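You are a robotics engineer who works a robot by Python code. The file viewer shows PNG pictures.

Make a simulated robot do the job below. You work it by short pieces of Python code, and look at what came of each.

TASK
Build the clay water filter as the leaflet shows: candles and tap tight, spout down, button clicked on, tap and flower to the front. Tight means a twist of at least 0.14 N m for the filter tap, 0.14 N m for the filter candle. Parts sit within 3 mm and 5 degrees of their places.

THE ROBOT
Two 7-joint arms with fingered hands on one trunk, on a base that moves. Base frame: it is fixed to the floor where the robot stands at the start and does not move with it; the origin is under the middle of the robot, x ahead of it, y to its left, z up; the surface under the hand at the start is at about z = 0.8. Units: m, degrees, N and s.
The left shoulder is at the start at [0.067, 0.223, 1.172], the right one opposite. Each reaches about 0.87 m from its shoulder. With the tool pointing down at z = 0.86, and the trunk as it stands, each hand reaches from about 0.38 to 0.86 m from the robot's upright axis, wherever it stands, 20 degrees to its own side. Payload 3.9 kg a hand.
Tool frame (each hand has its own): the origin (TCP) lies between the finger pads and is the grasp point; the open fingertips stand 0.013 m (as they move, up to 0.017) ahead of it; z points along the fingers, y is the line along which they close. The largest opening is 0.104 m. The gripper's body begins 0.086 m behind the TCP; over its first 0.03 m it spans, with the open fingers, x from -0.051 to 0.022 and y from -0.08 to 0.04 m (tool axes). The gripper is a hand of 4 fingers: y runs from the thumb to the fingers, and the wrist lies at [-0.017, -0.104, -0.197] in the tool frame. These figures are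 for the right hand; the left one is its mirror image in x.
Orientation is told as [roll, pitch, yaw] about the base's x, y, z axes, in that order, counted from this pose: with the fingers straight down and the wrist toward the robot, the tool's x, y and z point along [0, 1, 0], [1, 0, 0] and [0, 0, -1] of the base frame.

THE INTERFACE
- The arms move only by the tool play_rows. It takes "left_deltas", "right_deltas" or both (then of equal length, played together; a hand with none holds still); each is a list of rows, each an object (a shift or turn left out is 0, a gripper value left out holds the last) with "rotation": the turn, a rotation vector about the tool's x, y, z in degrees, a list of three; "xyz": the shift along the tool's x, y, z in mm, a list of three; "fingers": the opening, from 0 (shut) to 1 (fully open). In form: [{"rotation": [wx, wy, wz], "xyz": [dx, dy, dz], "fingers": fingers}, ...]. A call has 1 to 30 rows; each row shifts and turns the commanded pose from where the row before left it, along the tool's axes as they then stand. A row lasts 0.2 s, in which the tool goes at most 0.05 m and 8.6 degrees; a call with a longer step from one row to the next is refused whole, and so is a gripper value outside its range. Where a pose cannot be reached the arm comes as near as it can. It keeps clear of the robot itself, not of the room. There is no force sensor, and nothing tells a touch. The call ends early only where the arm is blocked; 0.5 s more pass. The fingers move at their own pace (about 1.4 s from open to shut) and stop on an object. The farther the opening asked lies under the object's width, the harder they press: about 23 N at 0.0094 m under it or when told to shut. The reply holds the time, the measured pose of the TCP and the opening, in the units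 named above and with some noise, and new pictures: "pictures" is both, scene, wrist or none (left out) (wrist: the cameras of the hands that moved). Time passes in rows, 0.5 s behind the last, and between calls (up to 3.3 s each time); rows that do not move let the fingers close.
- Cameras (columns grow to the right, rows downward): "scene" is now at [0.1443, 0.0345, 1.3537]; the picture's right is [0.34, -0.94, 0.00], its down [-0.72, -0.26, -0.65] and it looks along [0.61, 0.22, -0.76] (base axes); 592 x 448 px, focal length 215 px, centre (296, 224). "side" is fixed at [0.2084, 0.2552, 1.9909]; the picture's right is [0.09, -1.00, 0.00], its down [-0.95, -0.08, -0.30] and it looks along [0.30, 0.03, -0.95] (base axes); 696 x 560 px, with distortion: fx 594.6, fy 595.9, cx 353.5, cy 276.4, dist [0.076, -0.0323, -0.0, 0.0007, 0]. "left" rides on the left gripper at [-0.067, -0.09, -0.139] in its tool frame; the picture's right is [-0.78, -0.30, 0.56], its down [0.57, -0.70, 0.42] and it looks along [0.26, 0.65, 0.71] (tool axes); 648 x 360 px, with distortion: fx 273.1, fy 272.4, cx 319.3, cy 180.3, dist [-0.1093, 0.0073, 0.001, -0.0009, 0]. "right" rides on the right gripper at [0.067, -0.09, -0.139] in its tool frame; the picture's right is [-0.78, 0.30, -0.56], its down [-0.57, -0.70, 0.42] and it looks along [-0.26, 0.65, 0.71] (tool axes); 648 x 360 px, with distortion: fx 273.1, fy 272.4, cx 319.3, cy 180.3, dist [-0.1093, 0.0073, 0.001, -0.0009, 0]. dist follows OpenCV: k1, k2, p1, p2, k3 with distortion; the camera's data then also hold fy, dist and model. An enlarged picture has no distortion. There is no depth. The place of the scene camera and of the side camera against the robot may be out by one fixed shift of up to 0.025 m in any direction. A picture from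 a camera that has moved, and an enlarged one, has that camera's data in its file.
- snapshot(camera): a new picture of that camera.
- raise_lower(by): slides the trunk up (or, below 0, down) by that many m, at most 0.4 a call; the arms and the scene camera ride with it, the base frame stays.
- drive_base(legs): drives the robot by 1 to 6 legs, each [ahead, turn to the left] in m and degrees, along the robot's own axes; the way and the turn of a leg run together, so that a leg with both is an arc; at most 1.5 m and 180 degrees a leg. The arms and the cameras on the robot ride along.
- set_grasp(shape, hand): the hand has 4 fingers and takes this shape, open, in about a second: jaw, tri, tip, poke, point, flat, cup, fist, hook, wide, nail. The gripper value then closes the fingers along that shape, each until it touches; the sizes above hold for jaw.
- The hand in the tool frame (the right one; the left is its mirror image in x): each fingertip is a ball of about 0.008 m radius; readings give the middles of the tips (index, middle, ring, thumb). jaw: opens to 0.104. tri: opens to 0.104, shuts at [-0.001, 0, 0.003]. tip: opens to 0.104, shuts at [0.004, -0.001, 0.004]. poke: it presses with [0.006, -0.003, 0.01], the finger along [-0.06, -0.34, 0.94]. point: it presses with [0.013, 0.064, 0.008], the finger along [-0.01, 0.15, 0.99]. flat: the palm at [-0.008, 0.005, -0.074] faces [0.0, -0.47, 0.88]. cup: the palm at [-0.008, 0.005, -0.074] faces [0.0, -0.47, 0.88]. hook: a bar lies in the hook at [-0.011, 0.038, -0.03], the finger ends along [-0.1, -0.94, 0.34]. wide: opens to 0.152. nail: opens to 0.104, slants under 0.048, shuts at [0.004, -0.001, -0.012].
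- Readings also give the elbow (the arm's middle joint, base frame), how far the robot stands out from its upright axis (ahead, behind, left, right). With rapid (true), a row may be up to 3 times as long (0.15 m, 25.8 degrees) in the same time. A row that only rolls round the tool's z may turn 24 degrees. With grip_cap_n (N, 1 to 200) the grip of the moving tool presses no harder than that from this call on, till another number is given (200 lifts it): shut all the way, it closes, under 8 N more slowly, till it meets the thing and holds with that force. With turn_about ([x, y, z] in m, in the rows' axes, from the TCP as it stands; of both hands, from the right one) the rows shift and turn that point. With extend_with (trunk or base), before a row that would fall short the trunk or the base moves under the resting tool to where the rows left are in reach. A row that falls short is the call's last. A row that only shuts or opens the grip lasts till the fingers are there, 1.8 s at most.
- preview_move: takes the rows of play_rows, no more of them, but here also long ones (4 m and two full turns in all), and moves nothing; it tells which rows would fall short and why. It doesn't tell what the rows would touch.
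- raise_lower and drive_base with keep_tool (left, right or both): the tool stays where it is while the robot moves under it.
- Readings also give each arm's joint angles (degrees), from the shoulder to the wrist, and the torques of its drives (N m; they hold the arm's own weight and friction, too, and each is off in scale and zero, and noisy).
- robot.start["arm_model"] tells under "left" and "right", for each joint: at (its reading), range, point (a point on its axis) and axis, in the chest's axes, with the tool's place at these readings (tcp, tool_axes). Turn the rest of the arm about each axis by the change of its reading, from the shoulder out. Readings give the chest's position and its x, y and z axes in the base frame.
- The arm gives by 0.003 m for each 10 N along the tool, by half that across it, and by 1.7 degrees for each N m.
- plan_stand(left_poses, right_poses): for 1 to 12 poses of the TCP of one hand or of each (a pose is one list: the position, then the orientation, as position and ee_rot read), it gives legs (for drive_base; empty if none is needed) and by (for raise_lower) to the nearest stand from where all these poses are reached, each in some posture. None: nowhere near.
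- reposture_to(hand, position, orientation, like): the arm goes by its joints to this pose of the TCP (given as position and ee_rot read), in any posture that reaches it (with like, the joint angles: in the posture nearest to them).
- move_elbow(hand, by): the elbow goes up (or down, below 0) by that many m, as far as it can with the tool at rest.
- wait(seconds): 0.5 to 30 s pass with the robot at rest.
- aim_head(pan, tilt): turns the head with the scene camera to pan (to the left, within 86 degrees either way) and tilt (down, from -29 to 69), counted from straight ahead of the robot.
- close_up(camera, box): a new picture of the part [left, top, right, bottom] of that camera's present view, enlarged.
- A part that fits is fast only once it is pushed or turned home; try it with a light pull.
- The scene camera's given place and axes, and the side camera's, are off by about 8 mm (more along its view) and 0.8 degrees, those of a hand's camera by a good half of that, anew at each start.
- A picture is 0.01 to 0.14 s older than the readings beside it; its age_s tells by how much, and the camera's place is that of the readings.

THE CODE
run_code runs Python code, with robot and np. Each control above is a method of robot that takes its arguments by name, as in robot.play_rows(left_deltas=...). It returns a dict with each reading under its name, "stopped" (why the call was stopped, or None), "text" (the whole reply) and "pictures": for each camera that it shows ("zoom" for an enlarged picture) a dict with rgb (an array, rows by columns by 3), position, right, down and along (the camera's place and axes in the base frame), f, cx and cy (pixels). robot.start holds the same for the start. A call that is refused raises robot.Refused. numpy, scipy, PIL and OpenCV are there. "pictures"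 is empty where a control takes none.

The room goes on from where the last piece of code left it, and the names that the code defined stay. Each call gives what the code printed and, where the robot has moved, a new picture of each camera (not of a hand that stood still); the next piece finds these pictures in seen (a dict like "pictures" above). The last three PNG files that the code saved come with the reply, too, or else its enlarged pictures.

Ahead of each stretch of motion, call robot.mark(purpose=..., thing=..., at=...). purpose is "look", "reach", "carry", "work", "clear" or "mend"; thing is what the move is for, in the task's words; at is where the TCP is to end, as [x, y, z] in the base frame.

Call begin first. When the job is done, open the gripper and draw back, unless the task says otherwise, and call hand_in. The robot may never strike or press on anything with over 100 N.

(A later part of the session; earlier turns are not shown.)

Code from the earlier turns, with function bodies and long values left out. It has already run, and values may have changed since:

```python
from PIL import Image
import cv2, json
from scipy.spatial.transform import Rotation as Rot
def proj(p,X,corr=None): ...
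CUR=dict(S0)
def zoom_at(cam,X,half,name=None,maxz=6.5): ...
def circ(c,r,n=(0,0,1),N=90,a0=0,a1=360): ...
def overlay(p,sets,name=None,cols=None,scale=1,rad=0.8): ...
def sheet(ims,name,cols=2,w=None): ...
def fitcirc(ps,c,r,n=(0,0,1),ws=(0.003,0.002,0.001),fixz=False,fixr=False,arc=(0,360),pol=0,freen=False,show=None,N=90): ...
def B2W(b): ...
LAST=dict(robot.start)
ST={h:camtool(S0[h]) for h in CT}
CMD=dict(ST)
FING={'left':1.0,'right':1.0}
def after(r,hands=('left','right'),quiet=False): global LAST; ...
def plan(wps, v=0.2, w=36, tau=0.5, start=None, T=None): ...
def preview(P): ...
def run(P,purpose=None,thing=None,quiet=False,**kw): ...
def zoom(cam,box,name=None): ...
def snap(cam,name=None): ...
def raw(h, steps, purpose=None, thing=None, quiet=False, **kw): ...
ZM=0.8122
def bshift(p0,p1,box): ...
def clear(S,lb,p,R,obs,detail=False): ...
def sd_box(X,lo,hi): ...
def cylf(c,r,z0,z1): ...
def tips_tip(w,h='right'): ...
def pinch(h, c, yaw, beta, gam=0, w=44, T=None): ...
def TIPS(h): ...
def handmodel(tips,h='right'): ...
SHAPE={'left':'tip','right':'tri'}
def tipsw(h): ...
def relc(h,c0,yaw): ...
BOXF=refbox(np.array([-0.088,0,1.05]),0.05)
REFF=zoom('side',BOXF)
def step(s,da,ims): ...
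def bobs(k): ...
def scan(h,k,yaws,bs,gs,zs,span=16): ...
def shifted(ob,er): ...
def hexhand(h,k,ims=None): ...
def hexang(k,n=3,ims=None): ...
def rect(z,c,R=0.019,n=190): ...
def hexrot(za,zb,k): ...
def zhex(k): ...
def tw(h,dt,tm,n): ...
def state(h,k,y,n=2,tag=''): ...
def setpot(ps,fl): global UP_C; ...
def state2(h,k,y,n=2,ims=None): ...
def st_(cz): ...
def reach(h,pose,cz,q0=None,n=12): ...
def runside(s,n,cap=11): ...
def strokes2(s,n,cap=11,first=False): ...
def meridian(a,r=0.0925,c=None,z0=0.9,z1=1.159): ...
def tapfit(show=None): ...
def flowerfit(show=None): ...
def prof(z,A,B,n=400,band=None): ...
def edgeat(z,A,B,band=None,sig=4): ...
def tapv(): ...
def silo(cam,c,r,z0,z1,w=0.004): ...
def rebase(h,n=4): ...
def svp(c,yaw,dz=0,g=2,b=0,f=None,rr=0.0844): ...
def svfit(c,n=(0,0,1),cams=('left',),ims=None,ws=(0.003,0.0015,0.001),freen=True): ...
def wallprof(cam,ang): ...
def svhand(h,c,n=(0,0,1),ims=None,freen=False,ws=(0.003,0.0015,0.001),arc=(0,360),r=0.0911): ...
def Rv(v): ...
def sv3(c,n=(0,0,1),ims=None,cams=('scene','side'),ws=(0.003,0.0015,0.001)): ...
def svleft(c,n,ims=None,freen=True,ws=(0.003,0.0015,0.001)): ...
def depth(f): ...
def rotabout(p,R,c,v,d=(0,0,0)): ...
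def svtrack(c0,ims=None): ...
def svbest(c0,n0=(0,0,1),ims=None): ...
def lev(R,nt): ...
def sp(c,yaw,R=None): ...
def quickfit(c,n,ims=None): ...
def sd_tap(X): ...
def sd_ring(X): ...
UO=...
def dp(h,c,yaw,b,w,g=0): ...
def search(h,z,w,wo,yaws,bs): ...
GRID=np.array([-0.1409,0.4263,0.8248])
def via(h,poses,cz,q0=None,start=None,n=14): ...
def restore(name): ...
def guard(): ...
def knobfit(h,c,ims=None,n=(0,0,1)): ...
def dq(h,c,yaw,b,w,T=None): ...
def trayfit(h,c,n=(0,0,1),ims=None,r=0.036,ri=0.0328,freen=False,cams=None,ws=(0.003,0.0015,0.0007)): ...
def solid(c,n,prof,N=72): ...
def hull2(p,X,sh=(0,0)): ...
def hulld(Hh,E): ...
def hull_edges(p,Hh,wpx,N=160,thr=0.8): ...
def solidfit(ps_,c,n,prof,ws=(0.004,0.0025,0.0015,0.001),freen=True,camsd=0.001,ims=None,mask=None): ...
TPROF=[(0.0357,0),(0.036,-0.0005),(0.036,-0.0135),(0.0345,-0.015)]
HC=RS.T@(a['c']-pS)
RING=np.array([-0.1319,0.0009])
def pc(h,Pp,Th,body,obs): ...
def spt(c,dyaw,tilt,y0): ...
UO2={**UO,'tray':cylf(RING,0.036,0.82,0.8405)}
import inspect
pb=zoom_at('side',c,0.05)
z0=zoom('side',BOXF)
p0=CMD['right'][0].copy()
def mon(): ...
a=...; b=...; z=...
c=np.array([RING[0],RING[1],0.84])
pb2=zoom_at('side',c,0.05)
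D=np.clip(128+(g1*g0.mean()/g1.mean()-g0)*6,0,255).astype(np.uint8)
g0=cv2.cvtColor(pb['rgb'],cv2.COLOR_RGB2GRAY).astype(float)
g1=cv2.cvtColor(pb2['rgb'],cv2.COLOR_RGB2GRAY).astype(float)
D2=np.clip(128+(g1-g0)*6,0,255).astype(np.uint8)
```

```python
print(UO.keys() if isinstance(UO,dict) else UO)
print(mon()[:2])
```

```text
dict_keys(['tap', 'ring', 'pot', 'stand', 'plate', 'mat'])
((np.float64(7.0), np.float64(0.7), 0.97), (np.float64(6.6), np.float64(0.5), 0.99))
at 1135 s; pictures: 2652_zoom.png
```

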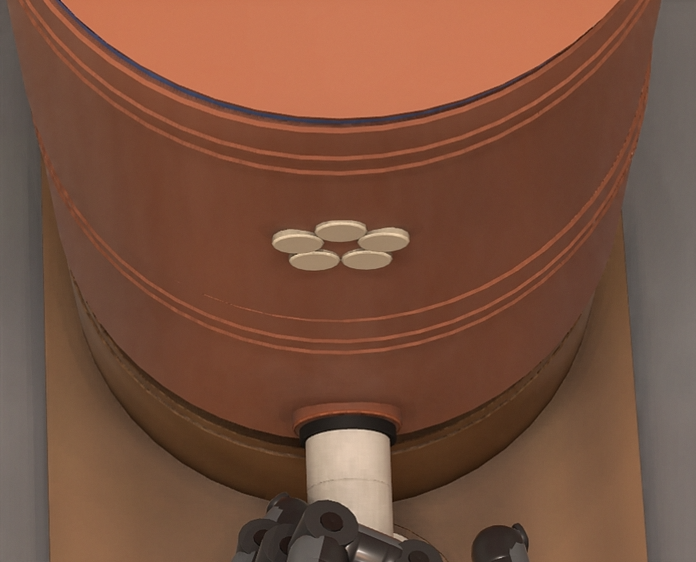

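```python
h='right'
Rn=CMD[h][1].copy()
Rz_=lambda a: Rot.from_euler('z',a,degrees=True).as_matrix()
wp=[(p0+[-0.002,-0.001,0.001],Rn,0.46),(p0+[-0.03,-0.002,0.002],Rn,0.46),(np.array([-0.205,-0.006,0.942]),Rn,0.46),(np.array([-0.215,-0.08,0.96]),Rz_(12)@Rn,0.7),(np.array([-0.150,-0.205,0.972]),Rz_(35)@Rn,1.0)]
P=plan({h:wp},v=[0.03,0.08,0.14,0.2,0.2],tau=0.35)
print(len(P[h])); txt=preview(P); print(txt)
HC_=HC; 
S_,lb_=handmodel(TIPS(h),h)
cl=[clear(S_,lb_,q[0],q[1],{k:UO[k] for k in('tap','pot')},True) for q in P[h]]
print([(round(float(c_[0]),1),c_[2]) for c_ in cl])
ok=('short' not in txt or 'no row' in txt.lower()) and min(c_[0] for c_ in cl[2:])>2.5
print(ok)
```

```text
13
every row is in reach
[(-5.8, 'itip'), (-1.0, 'itip'), (3.2, 'itip'), (3.9, 'itip'), (3.9, 'itip'), (21.9, 'itip'), (37.9, 'itip'), (52.1, 'itip'), (71.4, 'itip'), (94.1, 'itip'), (123.0, 'iDIP'), (135.5, 'itip'), (140.0, 'itip')]
True
at 1137 s; pictures: scene, side
```

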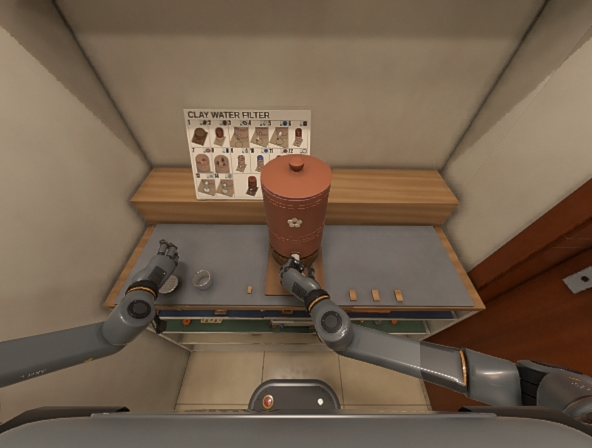

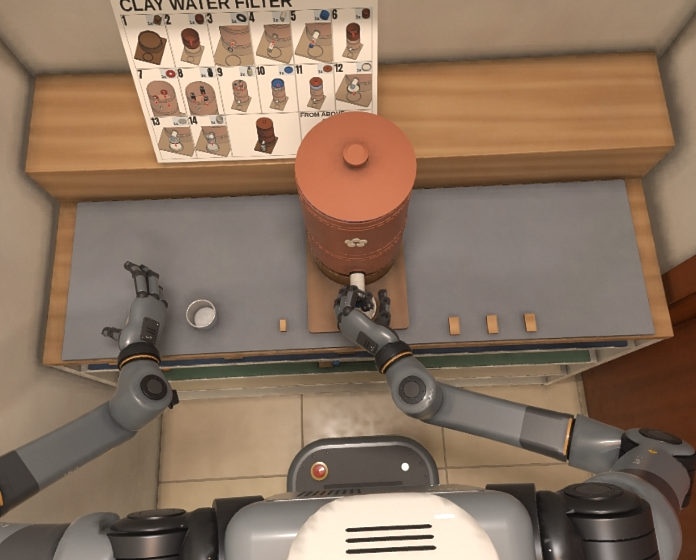

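```python
o=via(h,[(q[0],q[1]) for q in wp[2:]],1.3167); print(o)
import re
el=[float(x) for x in re.findall(r'-?\d+\.\d*',o[-1].split('[')[-1])]; print(el)
if el[1]>-0.6:
    r=run(P,'clear','filter tap')
    CUR['side']=snap('side'); CUR['scene']=snap('scene'); CUR['right']=snap('right')
    print(mon()[:2],tapv())
    pb2=zoom_at('side',c,0.05)
    for nm,box in [('plate FL',(15,420,70,470)),('plate FR',(630,380,690,450)),('ring R',(440,230,490,330)),('washer',(275,30,400,80))]: print(nm,bshift(pb,pb2,box))
    sheet([pb2,zoom_at('right',c,0.05)],'w.png')
```

```text
['[4, 43, -76, 115, -72, -47, 31] e0.000 m29 j6max-42 [-0.49 -0.4   1.09]', '[6, 69, -72, 124, -87, -33, 58] e0.000 m20 j6max-33 [-0.48 -0.49  1.19]', '[47, 91, -92, 111, -147, -40, 141] e0.000 m16 j6max-28 [-0.42 -0.5   1.33]']
[-0.42, -0.5, 1.33]
t 1141.0 stopped None chest z 1.3179
   right joints allow a turn about the tool's z of [100.0, -190.0]
  right [-0.1484 -0.2034  0.9712] z [ 0.833  0.379 -0.403] y [-0.352  0.925  0.142] open 0.0929 | err mm [ 1.6  1.6 -0.8] deg [ 0.08 -0.23 -0.26]
     q [41.0, 91.7, -85.4, 110.9, -149.8, -39.2, 143.1] elbow [-0.432 -0.505  1.328] tau [9.9, 7.77, 5.71, 2.17, 0.7, -1.04, 0.05]
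((np.float64(8.7), np.float64(0.8), 0.97), (np.float64(7.9), np.float64(0.6), 0.99)) [(-0.102, np.float64(0.35), np.float64(12.95)), (-0.115, np.float64(0.53), np.float64(12.99)), (-0.128, np.float64(0.88), np.float64(12.71))]
plate FL (np.float64(2.6), np.float64(0.9), 0.98)
plate FR (np.float64(2.1), np.float64(-0.0), 0.99)
ring R (np.float64(2.2), np.float64(0.1), 0.99)
washer (np.float64(8.9), np.float64(0.7), 0.99)
at 1147 s; pictures: scene, right, side, w.png
```

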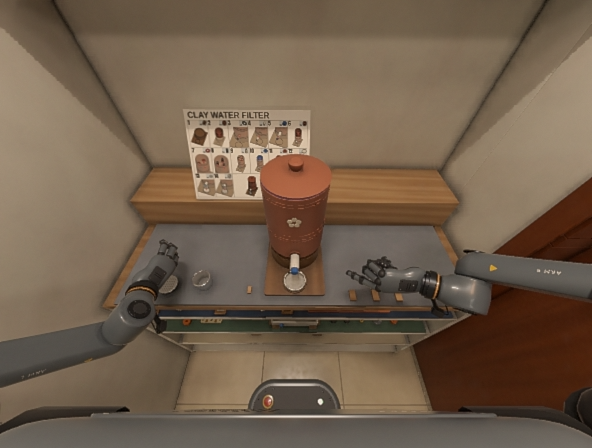

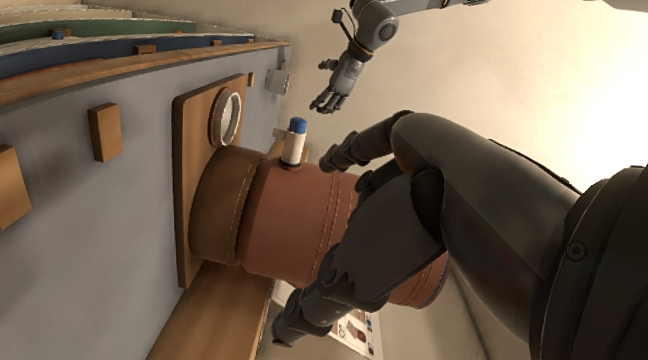

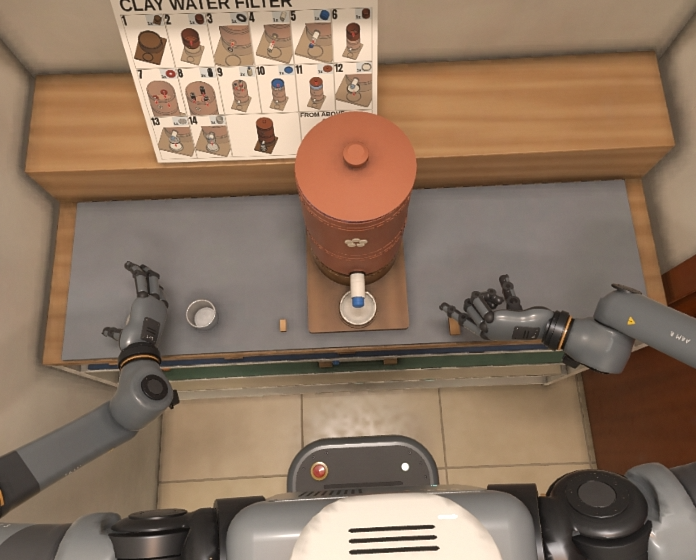

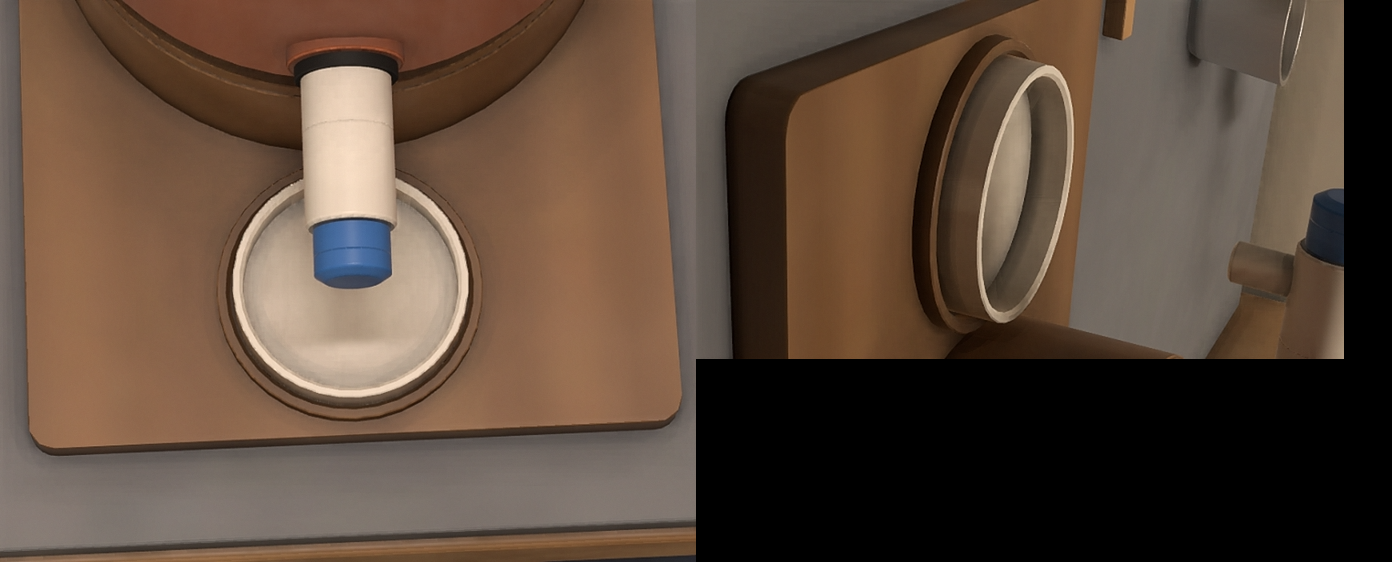

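```python
CUR['left']=snap('left')
c=np.array([RING[0],RING[1]-0.0006,0.8392])
ps_=[zoom_at(k,c,0.05) for k in ('side','scene')]
a=fitcirc(ps_,c,0.036,fixr=True,ws=(0.002,0.001,0.0007),N=150); print('tray',a['c'],a['med']); TRAY=a['c'].copy()
g=np.array(GRID)
ims=[zoom_at('left',g,0.05),zoom_at('scene',g,0.05),zoom_at('right',g,0.05),zoom_at('side',g,0.05)]
sheet(ims+[CUR['left']],'w.png')
```

```text
tray [-0.1324  0.0003  0.8391] 0.12073182586743268
at 1152 s; pictures: w.png
```

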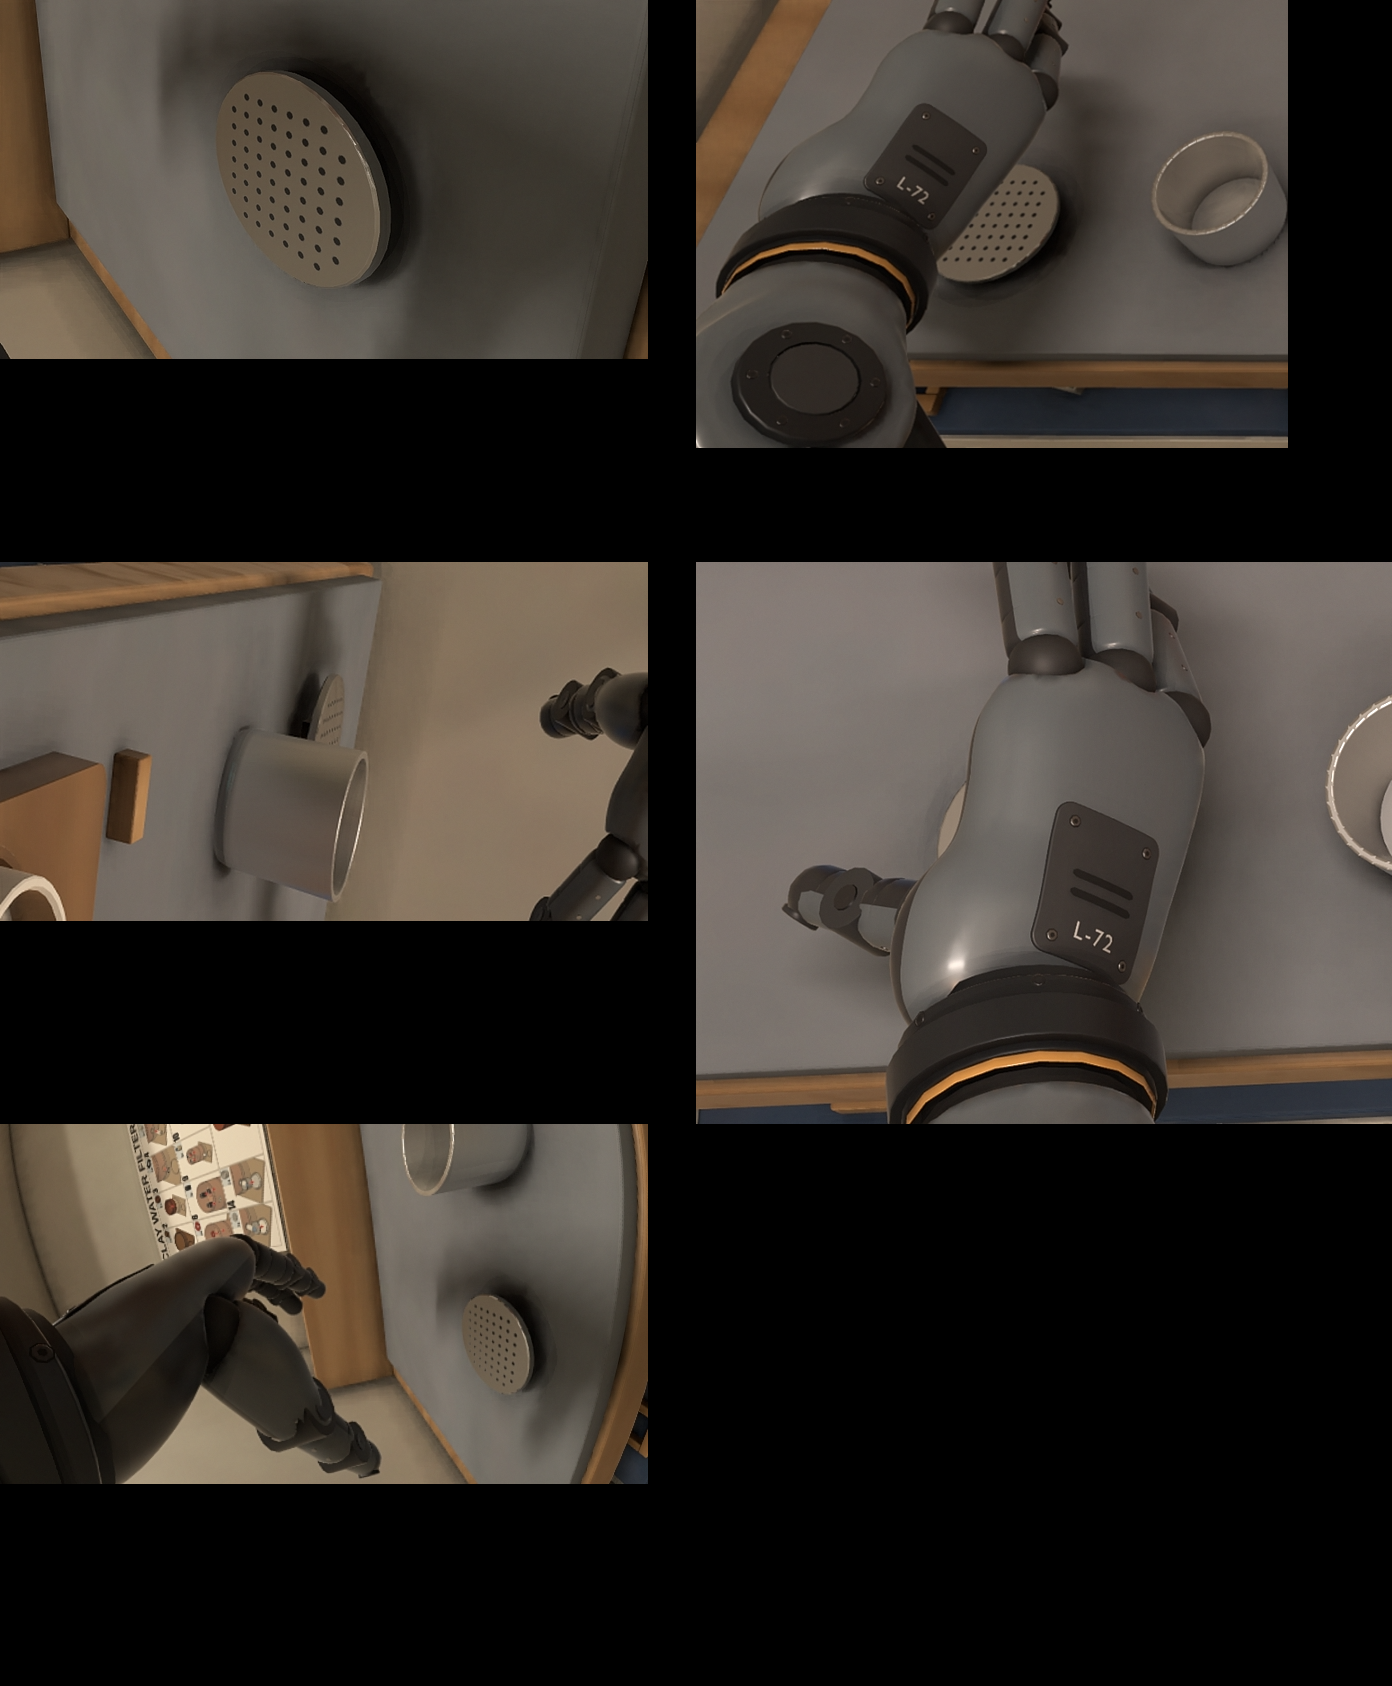

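```python
uv=proj(CUR['right'],np.array([g]))[0]; print(uv)
W_,H_=648/12,360/12
acc=[]
for i in range(3):
    pz=zoom('right',[uv[0]-W_/2,uv[1]-H_/2,uv[0]+W_/2,uv[1]+H_/2]); acc.append(pz['rgb'].astype(float))
A=np.mean(acc,0); A=np.clip((A/255)**0.6*255*1.3,0,255).astype(np.uint8)
pz2=dict(pz); pz2['rgb']=A
i1=Image.fromarray(A).resize((1296,720),Image.BICUBIC)
i2=overlay(pz2,[circ(g,0.0317,(0,0,1),60),circ(g-[0,0,0.0126],0.0317,(0,0,1),60),circ(g-[0,0,0.0126],0.015,(0,0,1),30)],scale=2,rad=1.2)
sheet([i1,i2],'w.png',cols=1)
```

```text
[283.5121  71.7275]
at 1155 s; pictures: w.png
```

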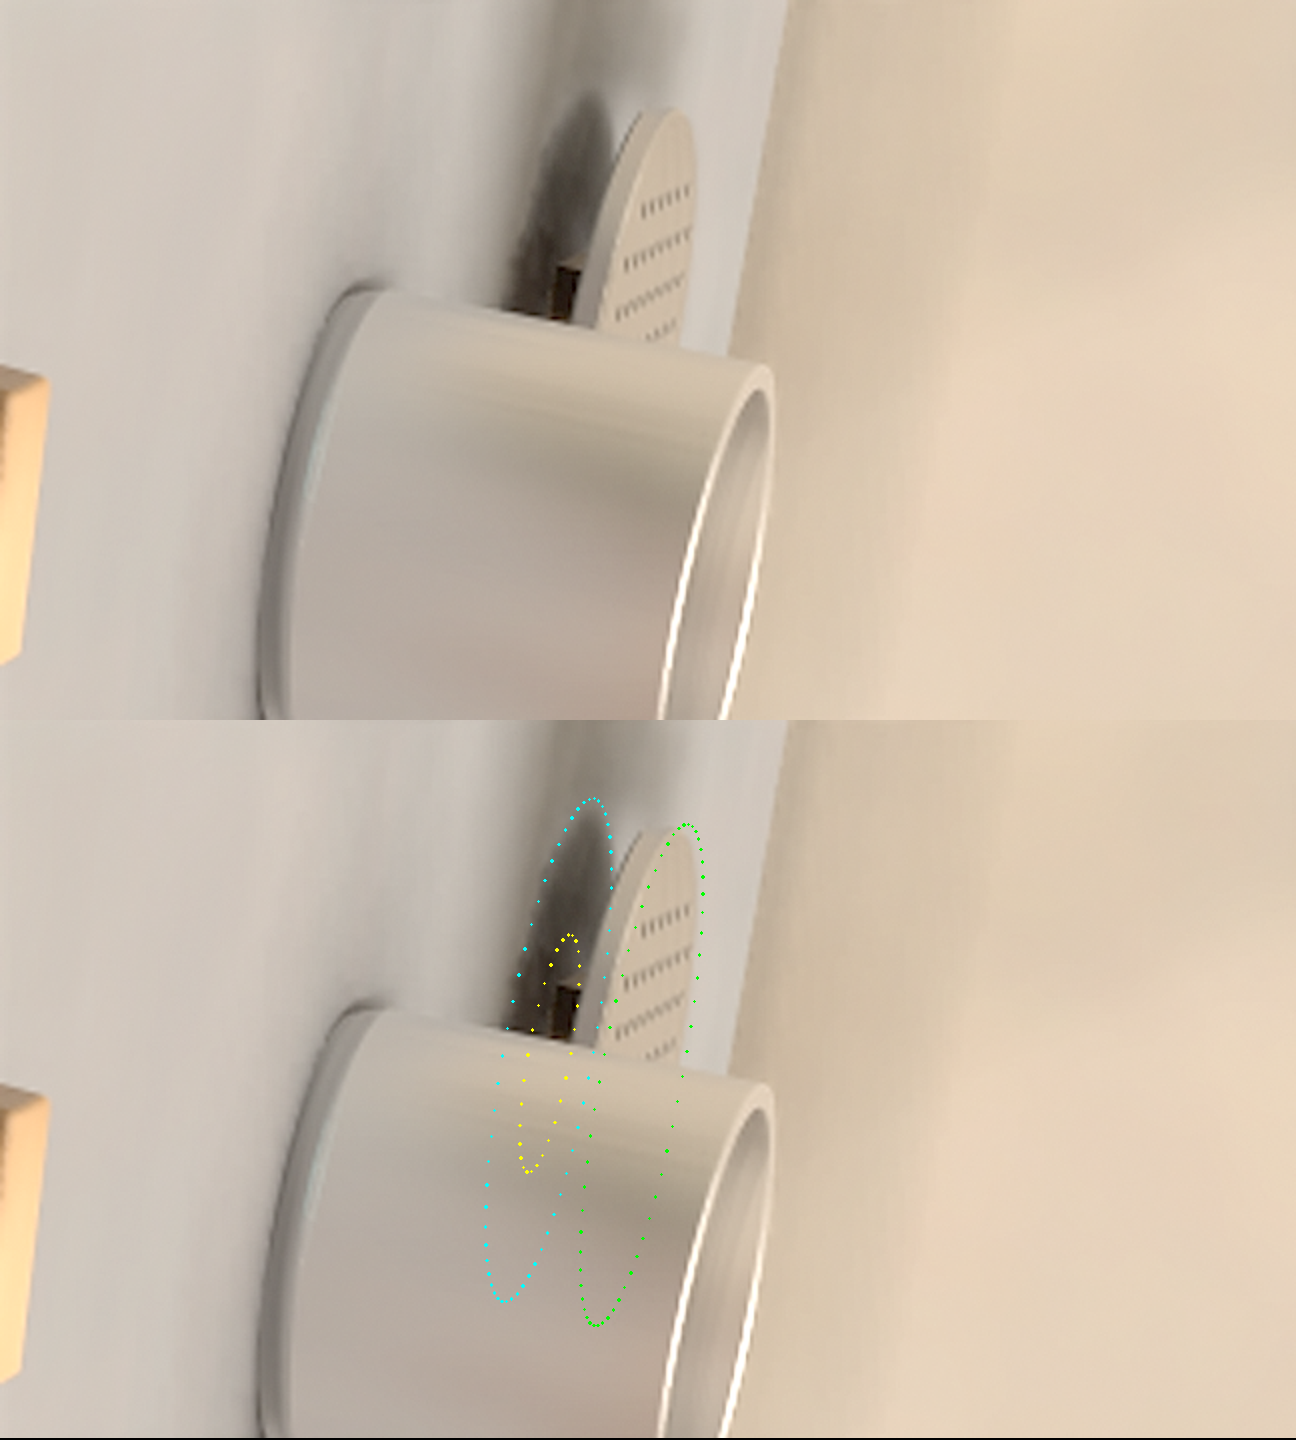

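```python
CUR['right']=snap('right'); CUR['left']=snap('left')
pr_=zoom_at('right',TRAY,0.04,maxz=8)
ims=[]
sT=solidfit([pr_],TRAY,(0,0,1),TPROF,freen=False,ims=ims); print('tray in right cam',sT)
aT=fitcirc([pr_],sT['c'],0.0328,fixz=True,ws=(0.001,0.0007),N=150); print('inner',aT['c'],aT['r'])
cT=sT['c']
i1=overlay(pr_,[circ(cT,0.0328,(0,0,1),50),circ(cT-[0,0,0.005],0.0328,(0,0,1),50),circ(cT-[0,0,0.011],0.0328,(0,0,1),50)],scale=2,rad=1.2)
pg=zoom_at('left',g,0.036); psc=zoom_at('scene',g,0.04)
aG=fitcirc([pg],g,0.0317,fixz=True,ws=(0.002,0.001,0.0006),N=150); print('grid left',aG['c'],aG['r'],aG['med'])
GPROF=[(0.0312,0),(0.0317,-0.0005),(0.0317,-0.0035),(0.0312,-0.004)]
ims=[]; sG=solidfit([pg],g,(0,0,1),GPROF,freen=False,ims=ims); print(sG)
i2=overlay(pg,[circ(aG['c'],aG['r'],(0,0,1),50),circ(aG['c']-[0,0,0.004],aG['r'],(0,0,1),50)],scale=2,rad=1.2)
sheet([i1,i2],'w.png',cols=1)
```

```text
tray in right cam {'c': array([-0.1254,  0.0221,  0.8331]), 'n': array([0., 0., 1.]), 'sh': array([[0., 0.]]), 'inl': [92]}
inner [-0.125   0.0242  0.8331] 0.03338130346974134
grid left [-0.1416  0.4246  0.8248] 0.03194362253431435 0.08005318216338284
{'c': array([-0.1422,  0.4242,  0.8257]), 'n': array([0., 0., 1.]), 'sh': array([[0., 0.]]), 'inl': [155]}
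at 1160 s; pictures: w.png
```

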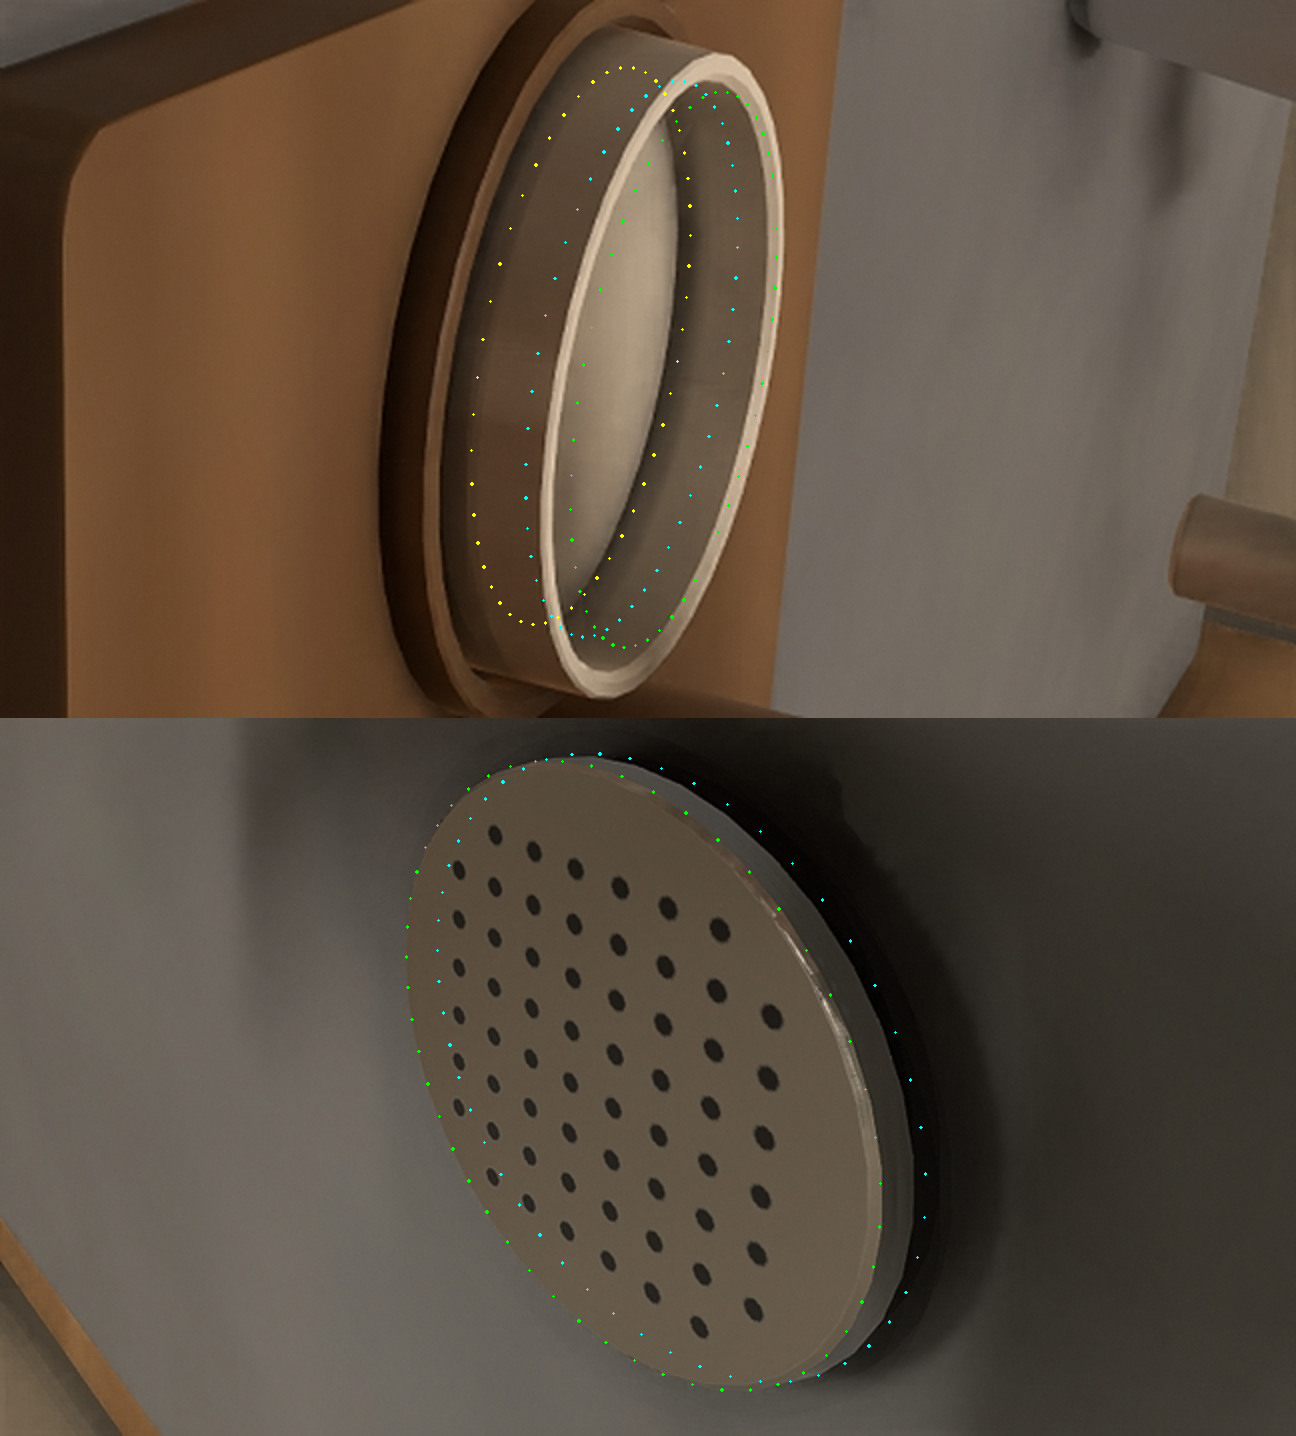

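```python
print(TIPS('right'))
def sd_tap(X):
    a=np.hypot(X[:,1]-0.0008,X[:,2]-0.927)-0.0132; b=np.maximum(-0.155-X[:,0],X[:,0]+0.08); d=np.hypot(np.maximum(a,0),np.maximum(b,0))+np.minimum(np.maximum(a,b),0)
    return np.minimum(d,cylf(np.array([-0.128,0.0008]),0.008,0.896,0.927)(X))
RING=np.array([-0.1319,0.0003])
UO['tap']=sd_tap; UO2['tap']=sd_tap; UO2['tray']=cylf(TRAY[:2],0.036,0.825,0.8391)
h='left'
def tl(w):
    T=tips_tip(w,'left')+[0,-1.6,0]; T[1]=[11,-3.2,-45.3]; T[2]=[29.7,-7.5,-53.5]; return T
for z,w,nm in [(0.8473,63.5,'grid place'),(0.855,63.5,'grid hover'),(0.853,56,'cup place 22'),(0.864,56,'cup in 22')]:
    print(nm)
    for b in (63,66,70,74,78):
        row=[]
        for yaw in (-50,-60,-70,-80):
            T=tl(w); p,R=pinch(h,[TRAY[0],TRAY[1],z],yaw,b,0,T=T); S_,lb_=handmodel(T,h)
            c1=clear(S_,lb_,p,R,{'tap':sd_tap},True); k=lb_!='itip'; k&=lb_!='ttip'
            c2=clear(S_[k],lb_[k],p,R,{k_:UO2[k_] for k_ in UO2 if k_!='tap'},True)
            row.append('%5.1f %-5s|%5.1f %s/%s'%(c1[0],c1[2],c2[0],c2[1],c2[2]))
        print('  b',b,'   '.join(row))
```

```text
[[ 12.2  57.8   2.6]
 [-11.1  -3.2 -45.3]
 [-29.7  -7.5 -53.5]
 [  0.1 -60.4   1.5]]
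grid place
  b 63   6.7 r2   |  6.7 tray/tIP     7.1 rDIP |  6.7 tray/tIP     6.6 rDIP |  6.7 tray/tIP     6.4 rDIP |  6.7 tray/tIP
  b 66   9.3 rPIP |  6.0 tray/tIP     9.4 rDIP |  6.0 tray/tIP     8.4 rDIP |  6.0 tray/tIP     8.1 rDIP |  6.0 tray/tIP
  b 70  12.4 rPIP |  5.0 tray/tIP    12.8 rDIP |  5.0 tray/tIP    11.5 rDIP |  5.0 tray/tIP    10.9 rDIP |  5.0 tray/tIP
  b 74  15.7 rPIP |  4.1 tray/tIP    15.6 rDIP |  4.1 tray/tIP    14.5 rDIP |  4.1 tray/tIP    13.8 rDIP |  4.1 tray/tIP
  b 78  18.8 rDIP |  3.2 tray/tIP    17.8 rDIP |  3.2 tray/tIP    17.1 rDIP |  3.2 tray/tIP    16.1 rPIP |  3.2 tray/tIP
grid hover
  b 63   1.5 rDIP | 14.0 tray/tIP     0.5 rDIP | 14.0 tray/tIP    -0.9 rDIP | 14.0 tray/tIP    -1.0 rDIP | 14.0 tray/tIP
  b 66   4.1 rDIP | 13.2 tray/tIP     2.8 rDIP | 13.2 tray/tIP     1.6 rDIP | 13.2 tray/tIP     0.7 rDIP | 13.2 tray/tIP
  b 70   6.6 rDIP | 12.1 tray/tIP     6.1 r2   | 12.1 tray/tIP     4.6 rDIP | 12.1 tray/tIP     3.7 rDIP | 12.1 tray/tIP
  b 74   8.9 rDIP | 11.0 tray/tIP     8.1 rDIP | 11.0 tray/tIP     7.2 rDIP | 11.0 tray/tIP     6.5 rDIP | 11.0 tray/tIP
  b 78  11.7 rDIP | 10.0 tray/tIP    10.5 rDIP | 10.0 tray/tIP     9.7 rDIP | 10.0 tray/tIP     9.4 rDIP | 10.0 tray/tIP
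cup place 22
  b 63   3.3 rDIP | 11.2 tray/tIP     2.0 rDIP | 11.2 tray/tIP     1.1 rDIP | 11.2 tray/tIP     0.9 rDIP | 11.2 tray/tIP
  b 66   6.0 rDIP | 10.5 tray/tIP     4.5 rDIP | 10.5 tray/tIP     3.5 rDIP | 10.5 tray/tIP     2.8 rDIP | 10.5 tray/tIP
  b 70   8.8 rDIP |  9.4 tray/tIP     7.9 rDIP |  9.4 tray/tIP     6.5 rDIP |  9.4 tray/tIP     5.7 rDIP |  9.4 tray/tIP
  b 74  11.0 rDIP |  8.4 tray/tIP    10.2 rDIP |  8.4 tray/tIP     9.1 rDIP |  8.4 tray/tIP     8.5 rDIP |  8.4 tray/tIP
  b 78  13.6 rDIP |  7.4 tray/tIP    12.6 rDIP |  7.4 tray/tIP    11.8 rDIP |  7.4 tray/tIP    11.4 rPIP |  7.4 tray/tIP
cup in 22
  b 63  -5.0 r2   | 21.9 tray/iDIP    -6.5 r2   | 21.9 tray/iDIP    -7.2 r2   | 21.9 tray/iDIP    -7.9 r2   | 21.9 tray/iDIP
  b 66  -3.5 rDIP | 21.2 tray/tIP    -4.7 r2   | 21.2 tray/tIP    -5.9 r2   | 21.2 tray/tIP    -6.8 r2   | 21.2 tray/tIP
  b 70  -1.6 rDIP | 20.1 tray/tIP    -2.3 rDIP | 20.1 tray/tIP    -3.1 rDIP | 20.1 tray/tIP    -4.1 r2   | 20.1 tray/tIP
  b 74   1.1 rDIP | 19.0 tray/tIP    -0.4 rDIP | 19.0 tray/tIP    -0.6 rDIP | 19.0 tray/tIP    -0.5 rDIP | 19.0 tray/tIP
  b 78   4.2 rDIP | 18.0 tray/tIP     3.3 rDIP | 18.0 tray/tIP     2.9 rDIP | 18.0 tray/tIP     3.0 rDIP | 18.0 tray/tIP
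at 1160 s; pictures: none, as the robot has not moved
```

```python
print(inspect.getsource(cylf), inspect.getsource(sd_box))
CUPC=np.array([-0.136,0.3033]); GRIDC=np.array([-0.1413,0.4252,0.8248])
PO={'cup':cylf(CUPC,0.029,ZM,0.859),'mat':lambda X:sd_box(X,(-0.2145,-0.7,0.5),(0.335,0.63,ZM)),'frame':lambda X:sd_box(X,(-0.243,-0.7,0.5),(0.335,0.66,0.809)),'lwall':lambda X:0.633-X[:,1],'blk':lambda X:sd_box(X,(-0.173,0.143,ZM),(-0.143,0.159,0.822))}
cz=LAST['chest position'][2]
def allc(T,p,R,obs,skip=()):
    S_,lb_=handmodel(T,'left'); k=~np.isin(lb_,skip); return ' '.join('%s %.1f/%s'%(n,*[clear(S_[k],lb_[k],p,R,{n:f},True)[i] for i in (0,2)]) for n,f in obs.items())
for yaw in (-30,-40,-50,-60):
    T=tl(80); p,R=pinch('left',GRIDC-[0,0,0.0015],yaw,66,0,T=T)
    print('grid',yaw,allc(T,p,R,PO),'cam',(p+R@[-0.067,-0.09,-0.139]).round(3))
    pl_=[pinch('left',[TRAY[0],TRAY[1],0.848],y2,66,0,T=tl(63.5)) for y2 in (-60,)]
    print('    ',via('left',[(p,R)]+pl_,cz))
for b in (78,82):
  for yaw in (-40,-50,-60,-70):
    T=tl(72); p,R=pinch('left',[CUPC[0],CUPC[1],ZM+0.020],yaw,b,0,T=T)
    print('cup',b,yaw,allc(T,p,R,PO,('itip','ttip')),'cam',(p+R@[-0.067,-0.09,-0.139]).round(3))
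    pl_=[pinch('left',[TRAY[0],TRAY[1],0.85],y2,b,0,T=tl(56)) for y2 in (-65,)]
    print('    ',via('left',[(p,R)]+pl_,cz))
```

```text
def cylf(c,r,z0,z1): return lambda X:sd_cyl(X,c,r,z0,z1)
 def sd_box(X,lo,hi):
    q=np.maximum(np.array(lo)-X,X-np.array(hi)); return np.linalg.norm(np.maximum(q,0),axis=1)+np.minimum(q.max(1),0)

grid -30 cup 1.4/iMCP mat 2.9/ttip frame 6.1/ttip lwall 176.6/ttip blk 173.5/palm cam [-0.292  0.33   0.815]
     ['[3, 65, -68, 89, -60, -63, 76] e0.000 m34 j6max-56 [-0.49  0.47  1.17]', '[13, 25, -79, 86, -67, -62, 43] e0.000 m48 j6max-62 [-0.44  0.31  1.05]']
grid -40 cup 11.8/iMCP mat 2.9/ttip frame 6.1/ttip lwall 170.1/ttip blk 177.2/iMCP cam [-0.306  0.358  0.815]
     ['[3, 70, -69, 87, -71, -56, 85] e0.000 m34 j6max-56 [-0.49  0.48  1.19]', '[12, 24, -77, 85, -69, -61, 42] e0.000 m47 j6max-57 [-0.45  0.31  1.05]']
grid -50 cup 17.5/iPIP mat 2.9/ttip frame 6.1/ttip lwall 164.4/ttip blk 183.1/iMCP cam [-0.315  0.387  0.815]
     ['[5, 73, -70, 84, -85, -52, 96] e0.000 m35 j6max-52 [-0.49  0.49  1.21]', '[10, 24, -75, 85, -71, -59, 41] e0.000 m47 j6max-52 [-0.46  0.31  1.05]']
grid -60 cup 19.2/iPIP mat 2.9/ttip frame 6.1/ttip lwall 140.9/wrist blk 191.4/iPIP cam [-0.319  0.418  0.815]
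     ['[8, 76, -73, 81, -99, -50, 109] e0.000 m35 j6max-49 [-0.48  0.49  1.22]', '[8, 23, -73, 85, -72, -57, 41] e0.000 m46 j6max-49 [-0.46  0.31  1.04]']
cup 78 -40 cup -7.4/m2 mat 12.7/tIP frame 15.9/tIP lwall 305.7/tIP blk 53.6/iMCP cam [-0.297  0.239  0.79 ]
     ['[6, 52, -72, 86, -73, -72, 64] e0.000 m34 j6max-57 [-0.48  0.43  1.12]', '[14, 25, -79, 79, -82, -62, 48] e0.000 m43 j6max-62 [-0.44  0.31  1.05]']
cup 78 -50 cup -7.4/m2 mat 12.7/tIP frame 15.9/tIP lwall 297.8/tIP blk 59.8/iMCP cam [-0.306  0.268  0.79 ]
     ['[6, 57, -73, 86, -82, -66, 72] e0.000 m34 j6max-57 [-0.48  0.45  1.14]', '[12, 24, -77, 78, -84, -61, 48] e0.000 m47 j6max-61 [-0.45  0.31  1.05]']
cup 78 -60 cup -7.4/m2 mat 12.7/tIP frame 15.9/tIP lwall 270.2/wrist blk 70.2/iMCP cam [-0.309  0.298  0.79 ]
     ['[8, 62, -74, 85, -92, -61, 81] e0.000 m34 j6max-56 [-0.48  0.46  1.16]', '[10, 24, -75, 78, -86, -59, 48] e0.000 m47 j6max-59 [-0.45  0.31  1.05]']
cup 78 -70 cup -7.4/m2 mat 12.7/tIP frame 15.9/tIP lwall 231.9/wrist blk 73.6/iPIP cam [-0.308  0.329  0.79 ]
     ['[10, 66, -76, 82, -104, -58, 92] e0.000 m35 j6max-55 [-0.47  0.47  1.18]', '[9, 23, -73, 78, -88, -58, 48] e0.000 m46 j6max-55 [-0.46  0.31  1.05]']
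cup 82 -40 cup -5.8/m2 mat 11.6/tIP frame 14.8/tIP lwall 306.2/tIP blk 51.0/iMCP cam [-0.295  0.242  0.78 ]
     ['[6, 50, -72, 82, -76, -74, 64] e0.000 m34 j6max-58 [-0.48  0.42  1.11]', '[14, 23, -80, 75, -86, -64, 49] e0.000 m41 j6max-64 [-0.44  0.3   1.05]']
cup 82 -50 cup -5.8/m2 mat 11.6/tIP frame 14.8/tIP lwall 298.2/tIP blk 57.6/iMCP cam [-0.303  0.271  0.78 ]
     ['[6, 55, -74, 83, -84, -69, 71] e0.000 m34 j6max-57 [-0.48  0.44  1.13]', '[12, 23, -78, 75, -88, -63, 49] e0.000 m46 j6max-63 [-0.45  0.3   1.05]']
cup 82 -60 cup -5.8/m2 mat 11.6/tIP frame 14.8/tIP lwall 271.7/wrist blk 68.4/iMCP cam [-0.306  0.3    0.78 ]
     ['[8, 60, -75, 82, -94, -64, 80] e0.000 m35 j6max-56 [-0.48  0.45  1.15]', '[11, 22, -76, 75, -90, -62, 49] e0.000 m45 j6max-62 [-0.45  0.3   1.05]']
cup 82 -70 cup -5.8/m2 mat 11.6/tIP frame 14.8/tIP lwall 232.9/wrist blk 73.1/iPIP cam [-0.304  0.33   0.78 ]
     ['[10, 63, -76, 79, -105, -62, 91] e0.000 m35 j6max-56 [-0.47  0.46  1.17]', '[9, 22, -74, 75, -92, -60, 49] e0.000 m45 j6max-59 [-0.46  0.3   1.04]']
at 1160 s; pictures: none, as the robot has not moved
```

```python
h='left'
GM=np.array([GRIDC[0],GRIDC[1],0.8232])
ph,Rg=pinch(h,GM+[0,0,0.008],-45,66,0,T=tl(66))
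robot.mark(purpose='reach',thing='grid',at=[float(x) for x in B2W(ph)])
r=robot.set_grasp(shape='tip',hand='left'); SHAPE['left']='tip'; FING['left']=1.0; after(r,['left'])
print(TIPS(h))
P=plan({h:[(ph+[-0.003,-0.002,0.025],Rg,0.77),(ph,Rg,0.77)]},v=[0.14,0.06],tau=0.4)
txt=preview(P); print(len(P[h]),txt)
S_,lb_=handmodel(tl(90),h); cl=[clear(S_,lb_,q[0],q[1],PO,True) for q in P[h]]; print(cl)
if 'every row' in txt and min(c_[0] for c_ in cl)>5:
    r=run(P); relc(h,GM,-45); print(TIPS(h))
    CUR['left']=snap('left'); CUR['right']=snap('right')
    pg=zoom_at('left',GM,0.045)
    sheet([overlay(pg,[circ(GRIDC,0.0318,(0,0,1),50),tipsw(h)],scale=2,rad=1.5),zoom_at('right',GM,0.05)],'w.png',cols=1)
```

```text
t 1161.5 stopped None chest z 1.3179
  left [-0.1269  0.4192  0.9285] z [ 0.51   0.699 -0.501] y [ 0.842 -0.524  0.125] open 0.0903 | err mm [-1.2 -1.  -2. ] deg [-0.08  0.06  0.15]
     q [3.7, 85.6, -64.7, 111.4, -50.9, -56.5, 75.3] elbow [-0.49   0.507  1.27 ] tau [5.67, 10.17, 4.84, 2.67, -0.21, -0.86, 0.12]
[[-11.9  57.9   3.3]
 [ 10.6  -3.6 -40.5]
 [ 29.5  -7.3 -50.7]
 [ -0.2 -59.8   1.3]]
7 every row is in reach
[(np.float64(78.2), 'cup', 'iPIP'), (np.float64(59.5), 'cup', 'iPIP'), (np.float64(33.9), 'cup', 'iPIP'), (np.float64(17.9), 'cup', 'iPIP'), (np.float64(15.2), 'cup', 'i1'), (np.float64(12.6), 'mat', 'ttip'), (np.float64(9.7), 'mat', 'ttip')]
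t 1165.6 stopped None chest z 1.3175
   left joints allow a turn about the tool's z of [250.0, -120.0]
  left [-0.1416  0.4237  0.8359] z [ 0.656  0.634 -0.409] y [ 0.729 -0.672  0.128] open 0.0799 | err mm [-0.4 -0.3 -1.1] deg [-0.14  0.07  0.19]
     q [4.6, 72.5, -71.0, 87.8, -76.4, -55.4, 90.1] elbow [-0.488  0.491  1.205] tau [4.77, 10.81, 4.05, 2.36, 0.25, -1.0, 0.11]
    i along 49.0 across 0.0 up 7.0  radial 49.0
    m along -3.7 across -37.9 up 40.6  radial 38.1
    r along -10.6 across -37.9 up 60.9  radial 39.4
    t along -47.6 across 0.3 up 4.8  radial 47.6
[[-11.   47.    4.2]
 [ 10.9  -2.4 -45. ]
 [ 30.2  -6.7 -53.4]
 [  0.  -49.    3.8]]
at 1170 s; pictures: scene, left, side, w.png
```

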